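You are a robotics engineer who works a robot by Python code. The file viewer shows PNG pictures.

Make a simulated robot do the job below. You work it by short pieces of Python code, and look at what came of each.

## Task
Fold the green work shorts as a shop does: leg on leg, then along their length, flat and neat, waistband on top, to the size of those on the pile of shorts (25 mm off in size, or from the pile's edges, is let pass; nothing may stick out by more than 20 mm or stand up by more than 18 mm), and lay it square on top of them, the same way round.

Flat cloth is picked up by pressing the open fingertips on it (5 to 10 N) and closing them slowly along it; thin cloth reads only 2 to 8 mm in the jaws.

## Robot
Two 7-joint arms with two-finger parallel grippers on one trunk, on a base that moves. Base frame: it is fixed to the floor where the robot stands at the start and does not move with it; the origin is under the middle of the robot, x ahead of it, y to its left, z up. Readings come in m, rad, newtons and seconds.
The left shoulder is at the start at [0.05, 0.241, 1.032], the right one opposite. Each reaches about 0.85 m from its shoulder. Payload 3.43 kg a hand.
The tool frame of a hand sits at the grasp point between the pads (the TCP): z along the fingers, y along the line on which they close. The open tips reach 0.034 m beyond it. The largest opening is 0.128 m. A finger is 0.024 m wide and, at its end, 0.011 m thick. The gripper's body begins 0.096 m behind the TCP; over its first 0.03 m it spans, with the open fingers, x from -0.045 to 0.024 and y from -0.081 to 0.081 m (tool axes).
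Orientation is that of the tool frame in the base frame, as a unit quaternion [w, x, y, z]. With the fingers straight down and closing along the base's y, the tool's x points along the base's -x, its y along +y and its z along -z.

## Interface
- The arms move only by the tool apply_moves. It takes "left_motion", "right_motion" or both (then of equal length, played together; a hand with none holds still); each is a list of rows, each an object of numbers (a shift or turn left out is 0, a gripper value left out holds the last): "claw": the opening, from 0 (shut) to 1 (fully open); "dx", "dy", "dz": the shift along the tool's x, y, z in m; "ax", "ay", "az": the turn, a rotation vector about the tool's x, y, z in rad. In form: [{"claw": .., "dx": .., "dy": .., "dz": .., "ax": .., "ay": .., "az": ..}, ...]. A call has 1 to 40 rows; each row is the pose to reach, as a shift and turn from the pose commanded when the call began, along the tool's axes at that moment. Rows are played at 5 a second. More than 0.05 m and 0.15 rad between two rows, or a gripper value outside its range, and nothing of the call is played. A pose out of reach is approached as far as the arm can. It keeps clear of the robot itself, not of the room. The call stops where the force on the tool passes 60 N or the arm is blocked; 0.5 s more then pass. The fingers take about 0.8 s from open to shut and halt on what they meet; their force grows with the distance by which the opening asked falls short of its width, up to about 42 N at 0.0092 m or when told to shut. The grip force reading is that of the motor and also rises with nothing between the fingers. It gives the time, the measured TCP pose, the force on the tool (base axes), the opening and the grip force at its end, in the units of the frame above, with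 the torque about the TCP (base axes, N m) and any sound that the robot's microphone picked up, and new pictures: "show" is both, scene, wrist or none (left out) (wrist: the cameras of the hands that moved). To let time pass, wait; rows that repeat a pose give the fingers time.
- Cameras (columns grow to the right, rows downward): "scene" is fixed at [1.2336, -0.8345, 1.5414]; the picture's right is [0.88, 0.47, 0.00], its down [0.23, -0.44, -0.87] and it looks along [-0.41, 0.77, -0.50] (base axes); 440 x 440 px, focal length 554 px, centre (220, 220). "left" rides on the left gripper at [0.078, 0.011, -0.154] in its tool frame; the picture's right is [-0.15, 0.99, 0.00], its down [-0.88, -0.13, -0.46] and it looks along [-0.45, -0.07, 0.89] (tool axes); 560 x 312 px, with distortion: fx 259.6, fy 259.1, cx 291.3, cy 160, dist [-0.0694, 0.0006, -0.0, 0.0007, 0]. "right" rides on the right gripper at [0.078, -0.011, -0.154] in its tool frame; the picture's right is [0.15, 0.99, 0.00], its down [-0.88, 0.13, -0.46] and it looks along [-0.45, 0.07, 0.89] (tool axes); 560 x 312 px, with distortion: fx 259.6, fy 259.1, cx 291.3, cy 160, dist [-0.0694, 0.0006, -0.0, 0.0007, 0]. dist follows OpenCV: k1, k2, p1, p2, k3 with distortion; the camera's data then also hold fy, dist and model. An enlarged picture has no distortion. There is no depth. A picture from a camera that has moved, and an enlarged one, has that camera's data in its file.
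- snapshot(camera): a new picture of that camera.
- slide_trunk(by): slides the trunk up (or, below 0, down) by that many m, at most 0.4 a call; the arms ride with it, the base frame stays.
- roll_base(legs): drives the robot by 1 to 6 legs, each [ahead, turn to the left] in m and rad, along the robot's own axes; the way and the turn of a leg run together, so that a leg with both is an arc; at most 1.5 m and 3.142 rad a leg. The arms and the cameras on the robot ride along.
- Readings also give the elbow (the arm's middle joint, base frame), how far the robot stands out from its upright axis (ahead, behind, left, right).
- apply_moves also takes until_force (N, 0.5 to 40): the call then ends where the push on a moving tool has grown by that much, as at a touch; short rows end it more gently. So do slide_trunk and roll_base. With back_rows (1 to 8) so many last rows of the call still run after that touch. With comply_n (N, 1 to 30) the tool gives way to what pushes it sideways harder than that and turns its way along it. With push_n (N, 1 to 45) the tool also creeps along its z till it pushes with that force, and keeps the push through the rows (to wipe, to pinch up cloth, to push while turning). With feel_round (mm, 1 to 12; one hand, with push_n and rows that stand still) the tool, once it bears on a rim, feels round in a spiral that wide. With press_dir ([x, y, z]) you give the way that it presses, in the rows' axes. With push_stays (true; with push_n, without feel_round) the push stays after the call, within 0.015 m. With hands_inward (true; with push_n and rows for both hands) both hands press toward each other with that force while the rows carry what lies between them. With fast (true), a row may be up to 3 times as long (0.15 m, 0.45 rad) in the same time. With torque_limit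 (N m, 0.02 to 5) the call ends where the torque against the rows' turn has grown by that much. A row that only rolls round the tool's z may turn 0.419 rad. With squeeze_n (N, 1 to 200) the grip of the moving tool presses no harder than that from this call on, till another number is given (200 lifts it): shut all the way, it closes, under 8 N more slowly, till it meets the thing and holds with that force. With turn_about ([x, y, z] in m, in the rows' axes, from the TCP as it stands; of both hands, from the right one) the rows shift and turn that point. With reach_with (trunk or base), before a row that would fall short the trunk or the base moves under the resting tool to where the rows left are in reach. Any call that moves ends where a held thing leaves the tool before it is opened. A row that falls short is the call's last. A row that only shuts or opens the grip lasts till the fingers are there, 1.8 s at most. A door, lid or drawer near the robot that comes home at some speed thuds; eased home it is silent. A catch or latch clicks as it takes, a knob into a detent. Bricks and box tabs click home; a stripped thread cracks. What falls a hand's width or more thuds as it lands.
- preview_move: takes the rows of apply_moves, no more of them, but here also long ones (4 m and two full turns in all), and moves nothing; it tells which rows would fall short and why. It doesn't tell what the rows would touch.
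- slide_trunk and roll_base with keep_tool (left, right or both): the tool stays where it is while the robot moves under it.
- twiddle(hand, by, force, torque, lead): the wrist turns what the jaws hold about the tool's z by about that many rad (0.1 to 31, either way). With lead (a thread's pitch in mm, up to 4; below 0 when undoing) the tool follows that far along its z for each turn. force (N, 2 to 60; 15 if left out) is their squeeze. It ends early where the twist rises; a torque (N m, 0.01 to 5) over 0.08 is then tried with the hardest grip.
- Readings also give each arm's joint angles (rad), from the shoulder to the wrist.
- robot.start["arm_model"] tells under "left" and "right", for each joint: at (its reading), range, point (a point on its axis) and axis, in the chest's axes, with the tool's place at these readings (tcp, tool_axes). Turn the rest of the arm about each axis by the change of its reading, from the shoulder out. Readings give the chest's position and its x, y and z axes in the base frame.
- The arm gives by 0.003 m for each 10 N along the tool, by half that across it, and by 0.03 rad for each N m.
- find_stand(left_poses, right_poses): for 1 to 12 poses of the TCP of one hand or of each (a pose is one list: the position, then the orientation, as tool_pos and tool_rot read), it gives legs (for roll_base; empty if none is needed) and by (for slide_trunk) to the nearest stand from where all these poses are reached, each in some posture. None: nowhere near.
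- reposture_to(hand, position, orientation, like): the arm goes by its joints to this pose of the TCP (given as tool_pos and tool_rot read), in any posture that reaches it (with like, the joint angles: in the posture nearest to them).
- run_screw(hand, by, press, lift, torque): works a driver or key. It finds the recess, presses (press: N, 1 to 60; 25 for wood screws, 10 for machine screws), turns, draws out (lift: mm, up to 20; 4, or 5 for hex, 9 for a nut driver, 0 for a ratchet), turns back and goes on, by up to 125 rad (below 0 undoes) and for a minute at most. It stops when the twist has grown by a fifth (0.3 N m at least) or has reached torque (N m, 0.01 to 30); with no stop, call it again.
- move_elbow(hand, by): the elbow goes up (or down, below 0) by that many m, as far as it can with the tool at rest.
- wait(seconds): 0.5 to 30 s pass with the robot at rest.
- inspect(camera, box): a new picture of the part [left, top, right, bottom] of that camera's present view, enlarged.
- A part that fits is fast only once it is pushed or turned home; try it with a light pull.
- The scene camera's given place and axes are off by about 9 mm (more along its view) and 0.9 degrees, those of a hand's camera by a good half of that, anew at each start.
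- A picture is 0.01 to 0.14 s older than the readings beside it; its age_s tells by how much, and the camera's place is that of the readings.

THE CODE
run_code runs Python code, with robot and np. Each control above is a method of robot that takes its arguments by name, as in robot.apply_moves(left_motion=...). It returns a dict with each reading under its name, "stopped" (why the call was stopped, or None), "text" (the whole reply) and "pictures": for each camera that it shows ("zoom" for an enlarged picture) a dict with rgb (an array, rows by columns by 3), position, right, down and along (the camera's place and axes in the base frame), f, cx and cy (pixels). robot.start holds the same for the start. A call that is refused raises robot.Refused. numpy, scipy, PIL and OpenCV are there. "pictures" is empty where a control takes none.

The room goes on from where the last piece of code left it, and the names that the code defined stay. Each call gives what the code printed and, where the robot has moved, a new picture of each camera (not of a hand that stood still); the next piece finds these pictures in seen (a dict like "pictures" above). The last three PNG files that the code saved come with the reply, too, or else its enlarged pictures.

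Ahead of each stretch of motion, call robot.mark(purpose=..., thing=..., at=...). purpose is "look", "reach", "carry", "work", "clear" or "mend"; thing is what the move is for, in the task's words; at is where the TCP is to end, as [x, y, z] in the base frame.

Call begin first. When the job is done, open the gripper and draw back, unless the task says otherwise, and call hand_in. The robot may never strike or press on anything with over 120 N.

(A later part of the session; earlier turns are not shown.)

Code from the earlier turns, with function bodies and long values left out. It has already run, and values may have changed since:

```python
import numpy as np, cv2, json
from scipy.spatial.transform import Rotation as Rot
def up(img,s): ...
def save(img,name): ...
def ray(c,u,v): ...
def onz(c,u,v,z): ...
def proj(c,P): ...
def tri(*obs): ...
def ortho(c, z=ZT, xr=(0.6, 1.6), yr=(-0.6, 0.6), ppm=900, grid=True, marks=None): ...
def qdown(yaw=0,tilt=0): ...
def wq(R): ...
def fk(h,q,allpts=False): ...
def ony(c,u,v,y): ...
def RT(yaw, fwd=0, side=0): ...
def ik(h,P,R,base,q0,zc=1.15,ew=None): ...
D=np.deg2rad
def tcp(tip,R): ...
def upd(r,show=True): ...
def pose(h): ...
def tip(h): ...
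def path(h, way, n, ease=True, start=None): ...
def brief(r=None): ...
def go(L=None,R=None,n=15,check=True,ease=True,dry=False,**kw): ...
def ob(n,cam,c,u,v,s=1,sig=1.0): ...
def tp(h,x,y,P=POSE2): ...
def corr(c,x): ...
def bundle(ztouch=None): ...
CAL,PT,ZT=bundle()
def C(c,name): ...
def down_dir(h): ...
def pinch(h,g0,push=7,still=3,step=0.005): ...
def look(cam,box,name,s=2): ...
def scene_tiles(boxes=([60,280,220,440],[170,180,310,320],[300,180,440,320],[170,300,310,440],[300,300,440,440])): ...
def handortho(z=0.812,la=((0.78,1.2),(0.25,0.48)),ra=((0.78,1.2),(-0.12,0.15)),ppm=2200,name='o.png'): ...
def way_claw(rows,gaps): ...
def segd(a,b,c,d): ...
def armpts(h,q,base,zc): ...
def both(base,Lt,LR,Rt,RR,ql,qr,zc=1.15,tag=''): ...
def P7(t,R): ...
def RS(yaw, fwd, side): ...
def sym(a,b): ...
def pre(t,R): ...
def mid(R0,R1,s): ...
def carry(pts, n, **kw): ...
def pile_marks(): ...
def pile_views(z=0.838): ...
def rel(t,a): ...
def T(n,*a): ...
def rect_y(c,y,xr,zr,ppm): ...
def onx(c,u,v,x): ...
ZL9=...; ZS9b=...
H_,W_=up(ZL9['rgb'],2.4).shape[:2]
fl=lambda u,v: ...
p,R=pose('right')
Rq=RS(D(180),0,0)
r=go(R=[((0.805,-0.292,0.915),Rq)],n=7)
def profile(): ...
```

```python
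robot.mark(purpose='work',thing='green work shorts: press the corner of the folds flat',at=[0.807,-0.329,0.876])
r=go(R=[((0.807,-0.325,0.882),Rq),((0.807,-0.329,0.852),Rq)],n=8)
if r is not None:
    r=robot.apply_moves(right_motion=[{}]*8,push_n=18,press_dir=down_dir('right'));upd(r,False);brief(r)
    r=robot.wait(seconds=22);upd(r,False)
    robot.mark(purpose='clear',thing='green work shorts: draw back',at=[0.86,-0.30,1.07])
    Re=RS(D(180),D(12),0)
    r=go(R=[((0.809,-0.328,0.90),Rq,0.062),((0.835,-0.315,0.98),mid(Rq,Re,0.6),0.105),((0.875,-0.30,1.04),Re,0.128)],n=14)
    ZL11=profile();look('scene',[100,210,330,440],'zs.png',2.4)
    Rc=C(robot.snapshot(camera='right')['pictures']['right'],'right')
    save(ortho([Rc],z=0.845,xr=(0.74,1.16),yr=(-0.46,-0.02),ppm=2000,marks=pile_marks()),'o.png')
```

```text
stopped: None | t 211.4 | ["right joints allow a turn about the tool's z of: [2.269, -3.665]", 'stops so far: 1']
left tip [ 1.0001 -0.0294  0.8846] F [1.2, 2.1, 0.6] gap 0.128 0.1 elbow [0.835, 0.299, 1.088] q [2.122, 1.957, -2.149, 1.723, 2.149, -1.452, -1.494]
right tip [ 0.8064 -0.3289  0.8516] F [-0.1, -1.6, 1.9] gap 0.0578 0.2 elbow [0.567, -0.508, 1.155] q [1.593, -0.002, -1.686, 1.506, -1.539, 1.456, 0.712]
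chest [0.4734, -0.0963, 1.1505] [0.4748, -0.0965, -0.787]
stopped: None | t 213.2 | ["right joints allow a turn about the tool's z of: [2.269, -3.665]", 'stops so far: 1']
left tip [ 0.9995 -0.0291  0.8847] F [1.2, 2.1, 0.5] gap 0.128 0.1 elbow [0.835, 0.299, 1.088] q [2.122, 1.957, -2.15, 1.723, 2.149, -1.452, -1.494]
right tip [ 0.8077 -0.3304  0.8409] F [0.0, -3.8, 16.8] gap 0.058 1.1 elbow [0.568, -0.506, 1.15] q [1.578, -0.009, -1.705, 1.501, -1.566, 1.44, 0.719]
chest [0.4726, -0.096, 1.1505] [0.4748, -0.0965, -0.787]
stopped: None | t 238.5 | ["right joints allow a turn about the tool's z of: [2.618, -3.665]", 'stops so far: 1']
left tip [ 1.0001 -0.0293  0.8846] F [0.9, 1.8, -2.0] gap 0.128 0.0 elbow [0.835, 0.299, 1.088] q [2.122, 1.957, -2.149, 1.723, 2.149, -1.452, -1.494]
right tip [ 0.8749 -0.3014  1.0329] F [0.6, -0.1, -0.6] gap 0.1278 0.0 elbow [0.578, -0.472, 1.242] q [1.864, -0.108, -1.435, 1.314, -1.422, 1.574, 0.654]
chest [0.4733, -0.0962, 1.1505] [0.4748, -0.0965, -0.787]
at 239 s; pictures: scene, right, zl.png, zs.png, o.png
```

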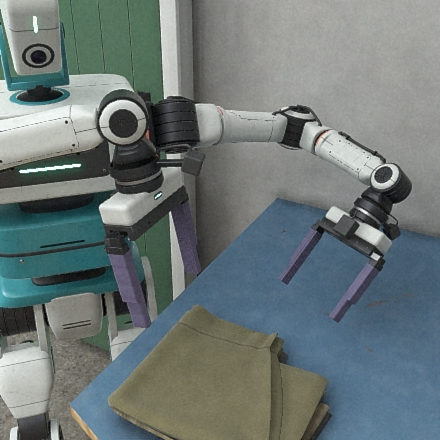

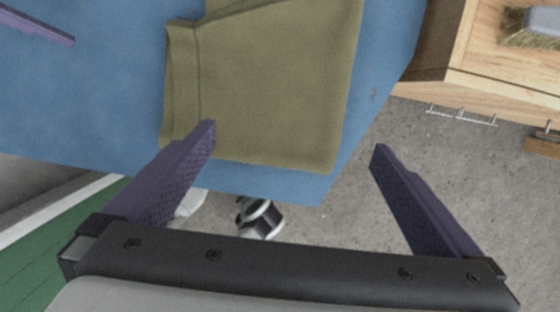

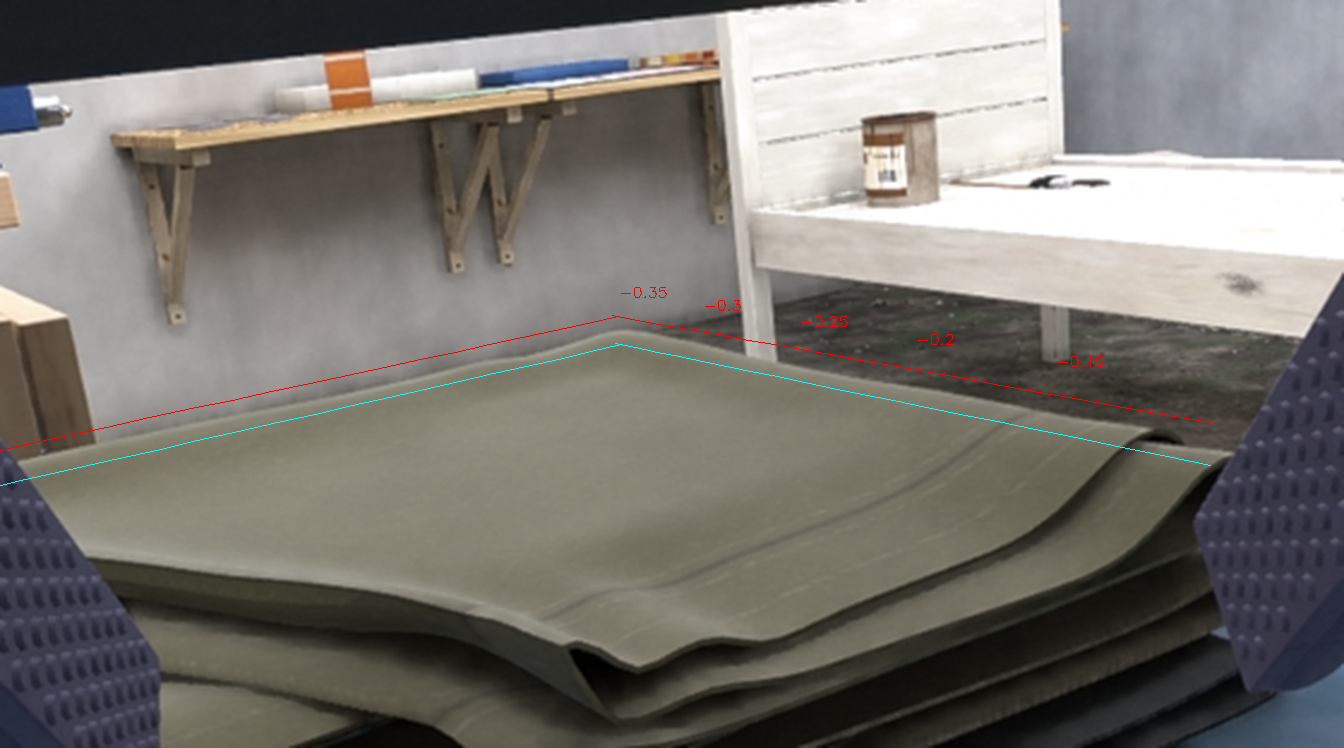

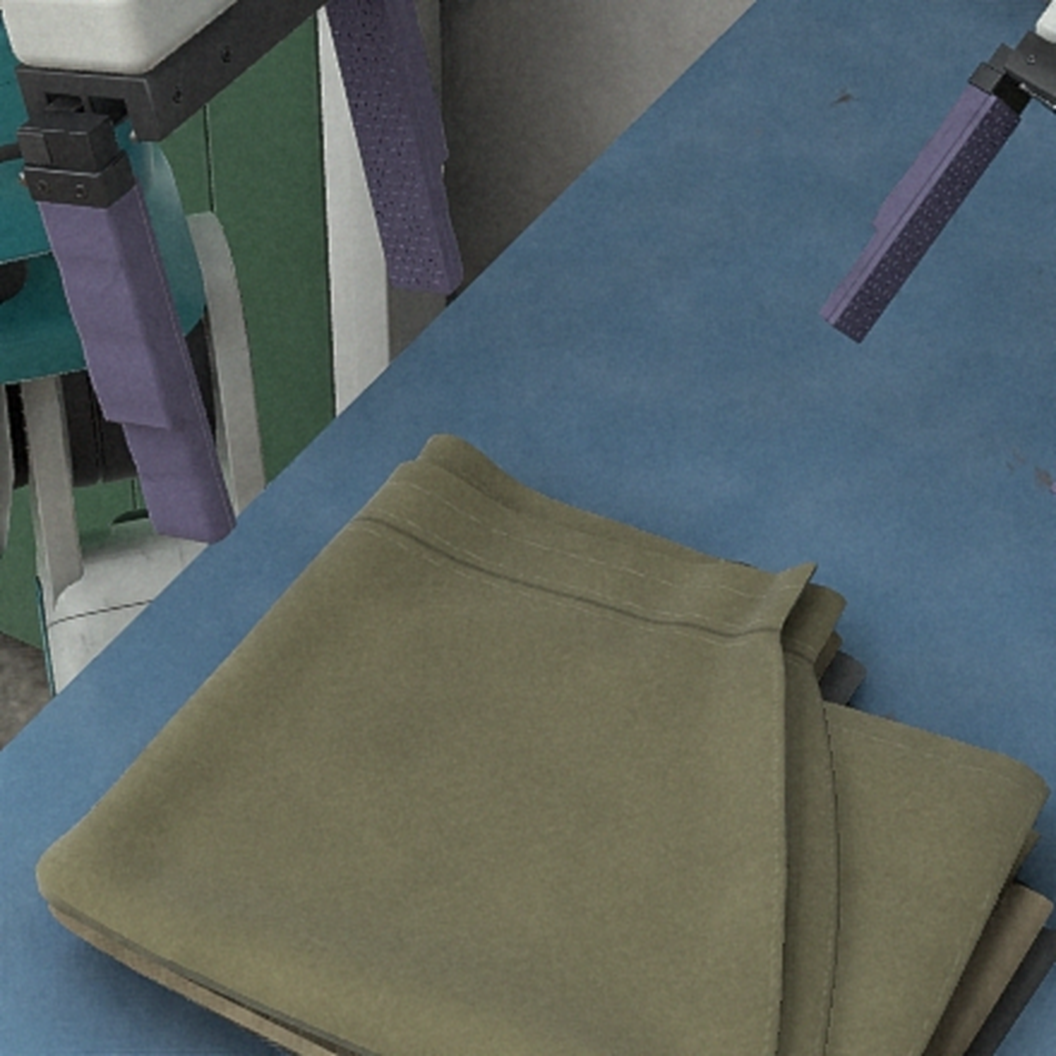

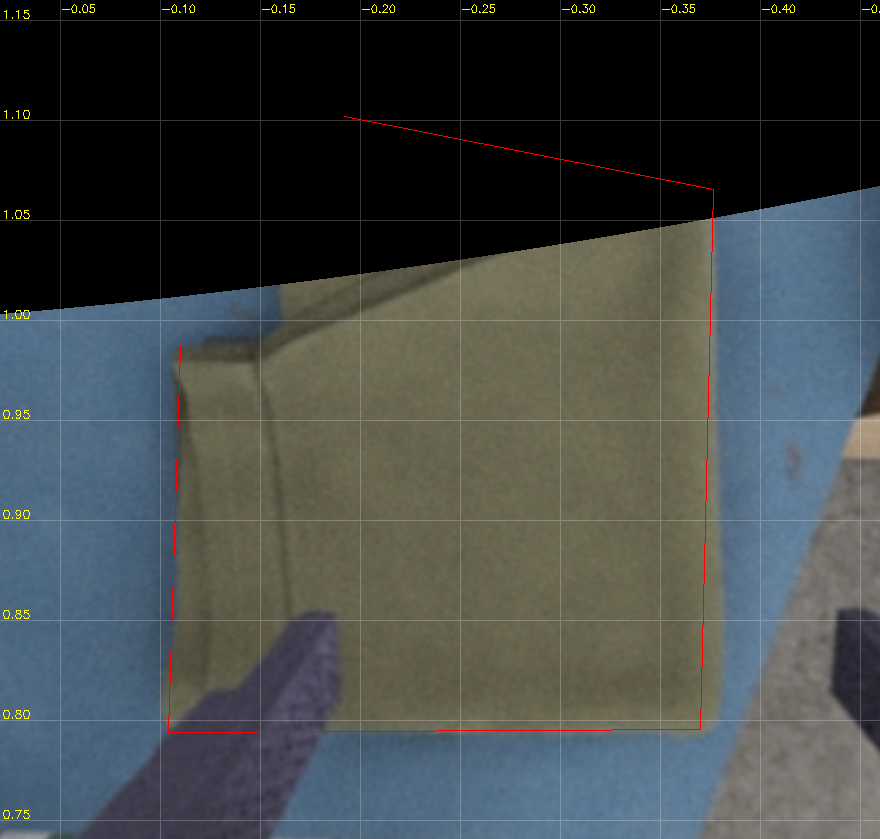

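```python
zs=C(robot.inspect(camera='scene',box=[100,210,330,440])['pictures']['zoom'],'scene')
T('corner top',(ZL11,*fl(571,648),1),(zs,817,563,2.4))
robot.mark(purpose='clear',thing='green work shorts: draw back',at=[1.04,-0.05,1.07])
r=go(L=[((1.04,-0.06,1.04),Rot.from_euler('z',D(-10))*RT(D(-90),0,D(-14)))],n=11)
Lc=C(robot.snapshot(camera='left')['pictures']['left'],'left')
save(ortho([Lc],z=0.84,xr=(0.74,1.16),yr=(-0.46,-0.02),ppm=2000,marks=pile_marks()),'o.png');look('left',[130,110,400,250],'zl.png',2.4);
```

```text
corner top [ 0.9755 -0.1098  0.8568] [0.0002 0.0002]
stopped: None | t 241.2 | ["left joints allow a turn about the tool's z of: [2.443, -3.491]", 'stops so far: 1']
left tip [ 1.0403 -0.0602  1.0398] F [1.2, 0.5, -0.3] gap 0.128 0.1 elbow [0.919, 0.235, 1.164] q [2.122, 1.545, -1.634, 1.833, 1.873, -1.84, -0.569]
right tip [ 0.875  -0.3017  1.0327] F [-0.5, 0.2, -0.7] gap 0.1278 0.1 elbow [0.578, -0.473, 1.242] q [1.864, -0.106, -1.435, 1.316, -1.424, 1.573, 0.656]
chest [0.4734, -0.0962, 1.1505] [0.4748, -0.0965, -0.787]
at 241 s; pictures: scene, left, o.png, zl.png
```

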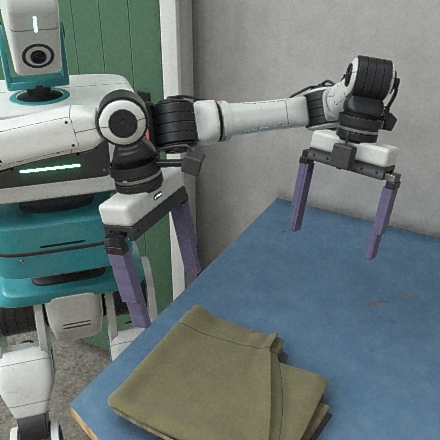

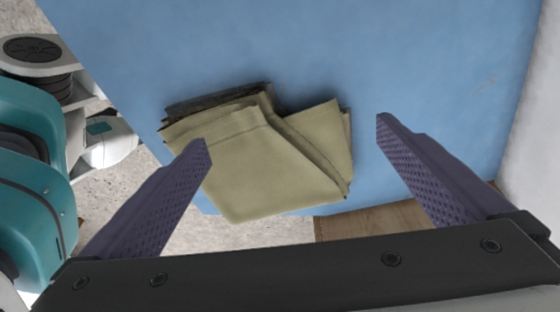

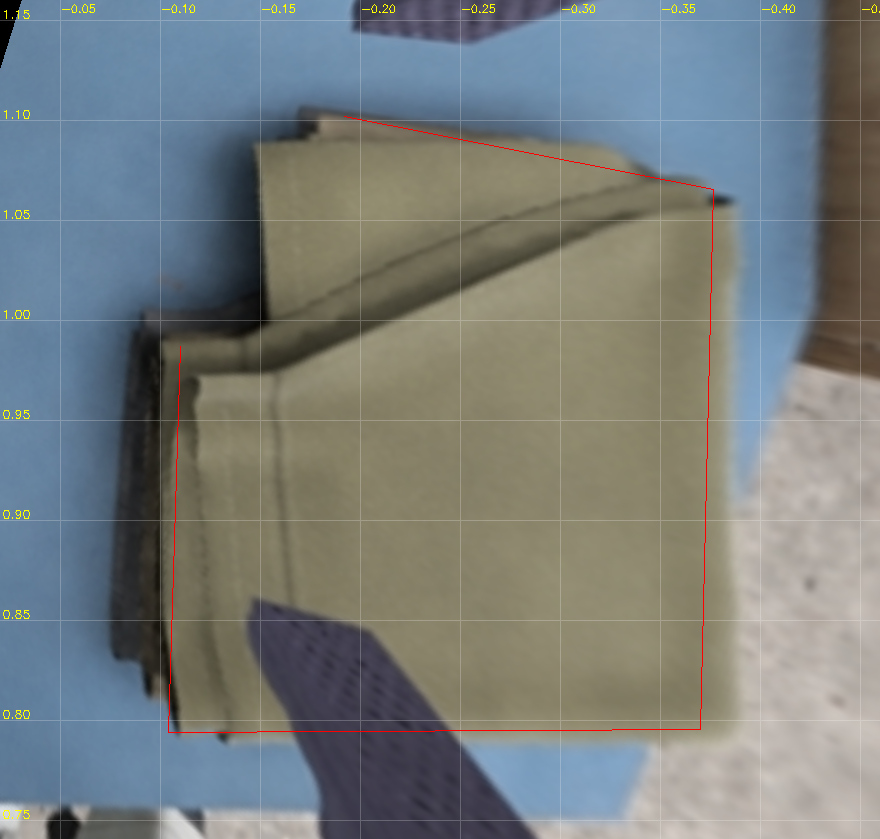

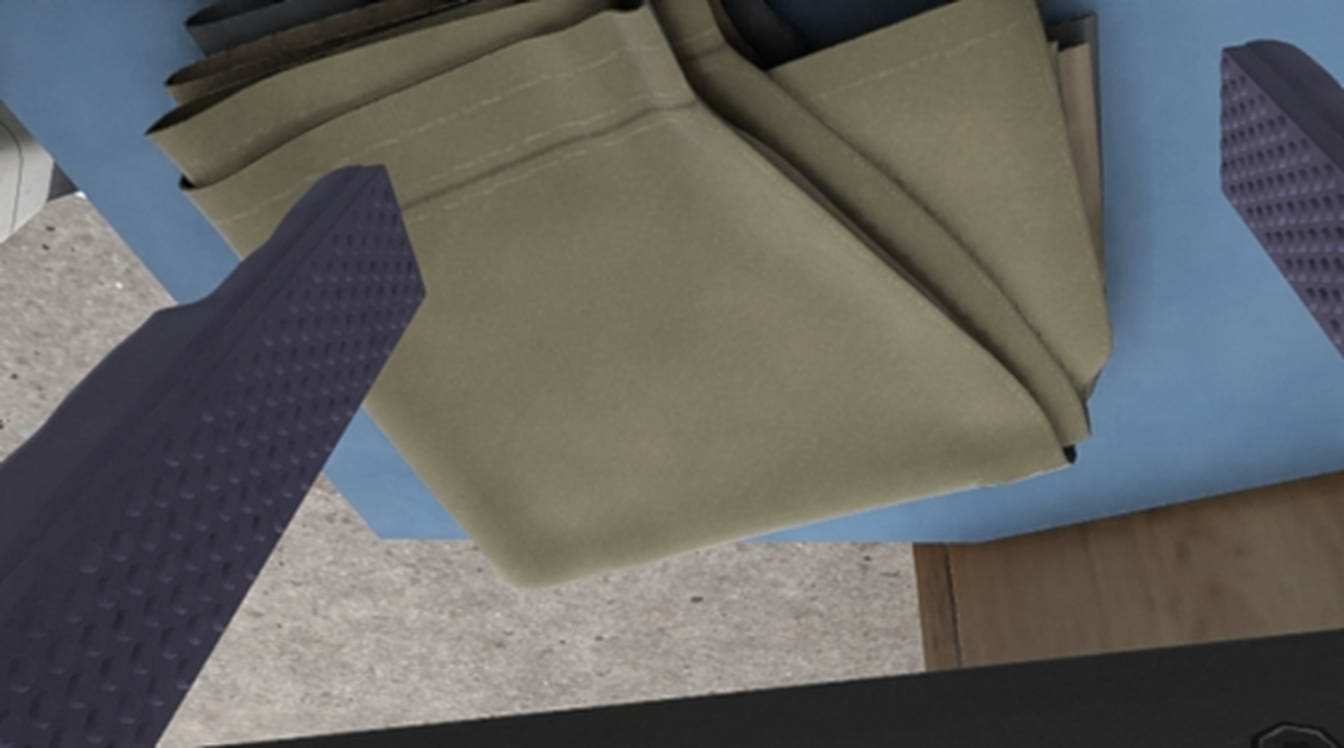

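```python
ZLf=C(look('left',[290,80,380,140],'zl.png',2.4),'left');ZSf=C(look('scene',[265,345,345,425],'zs.png',2),'scene')
```

```text
at 241 s; pictures: zl.png, zs.png
```

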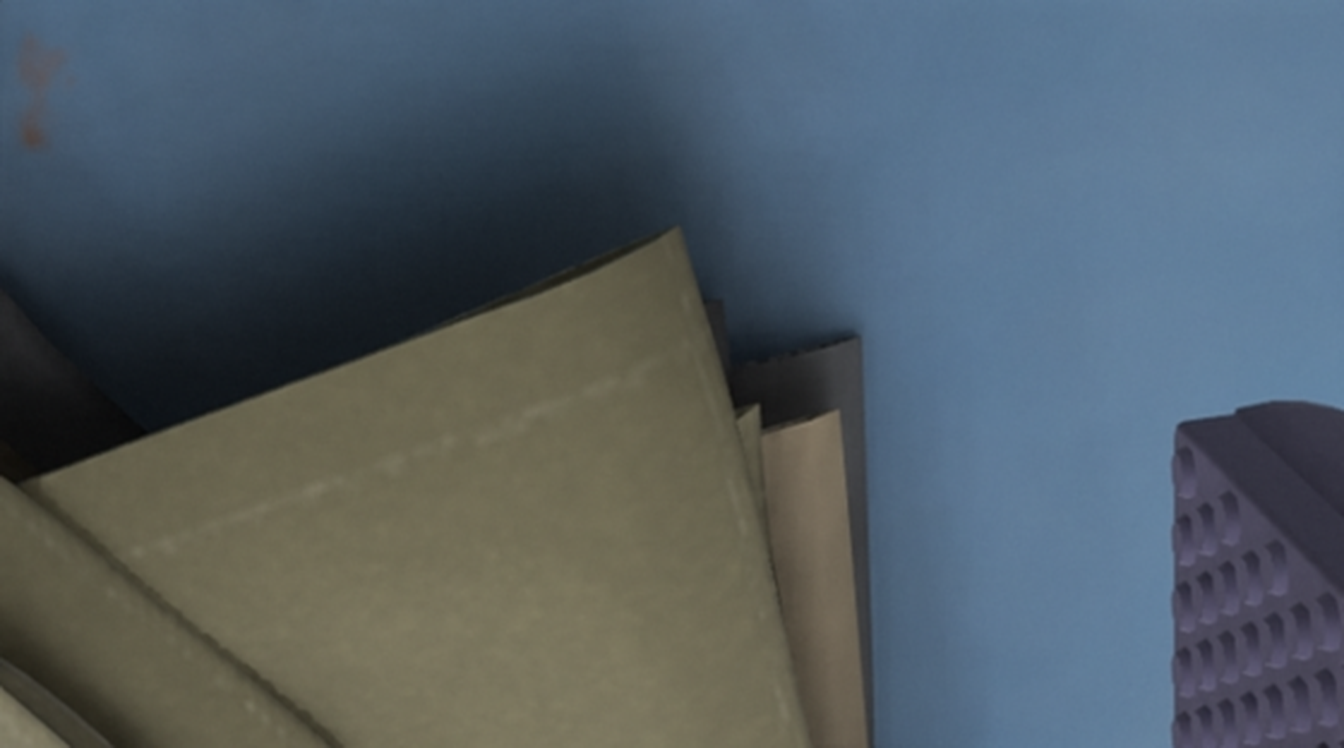

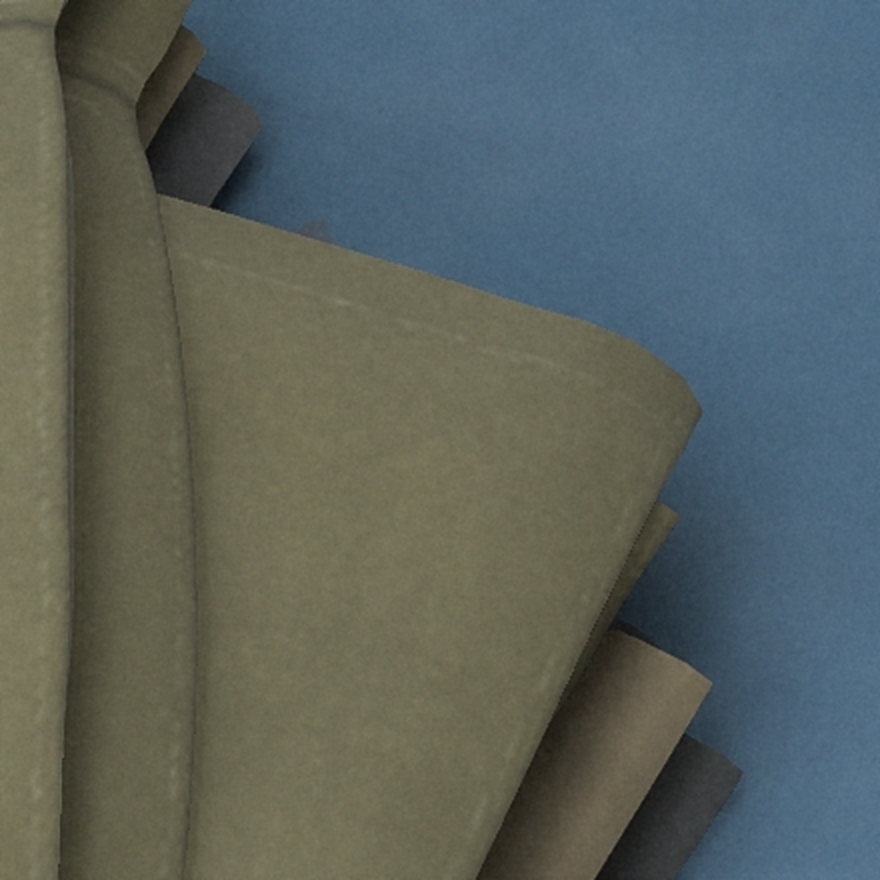

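```python
h1=T('upper hem corner',(ZLf,680,227,2.4),(ZSf,702,411,2))
T('lower hem corner',(ZLf,759,405,2.4),(ZSf,678,516,2))
p6=T('tan hem corner',(ZLf,839,409,2.4),(ZSf,712,683,2));print('was',PT['P6'].round(4))
T('grey hem corner',(ZLf,860,335,2.4),(ZSf,743,772,2))
d=(p6-PT['P2'])[:2];d/=np.linalg.norm(d);print('hem corner beyond the line from waist corner to hem corner of the pile',np.cross(d,(h1-PT['P2'])[:2]))
```

```text
upper hem corner [ 1.0886 -0.154   0.8273] [0.0004 0.0004]
lower hem corner [ 1.093  -0.1802  0.8318] [0.0005 0.0005]
tan hem corner [ 1.1043 -0.1944  0.8162] [0.0004 0.0004]
was [ 1.1021 -0.1922  0.8152]
grey hem corner [ 1.1106 -0.1939  0.8   ] [0.0004 0.0004]
hem corner beyond the line from waist corner to hem corner of the pile 0.023677567766842343
at 241 s; pictures: none, as the robot has not moved
```

Request:
hand_in()

```text
Handed in.
```

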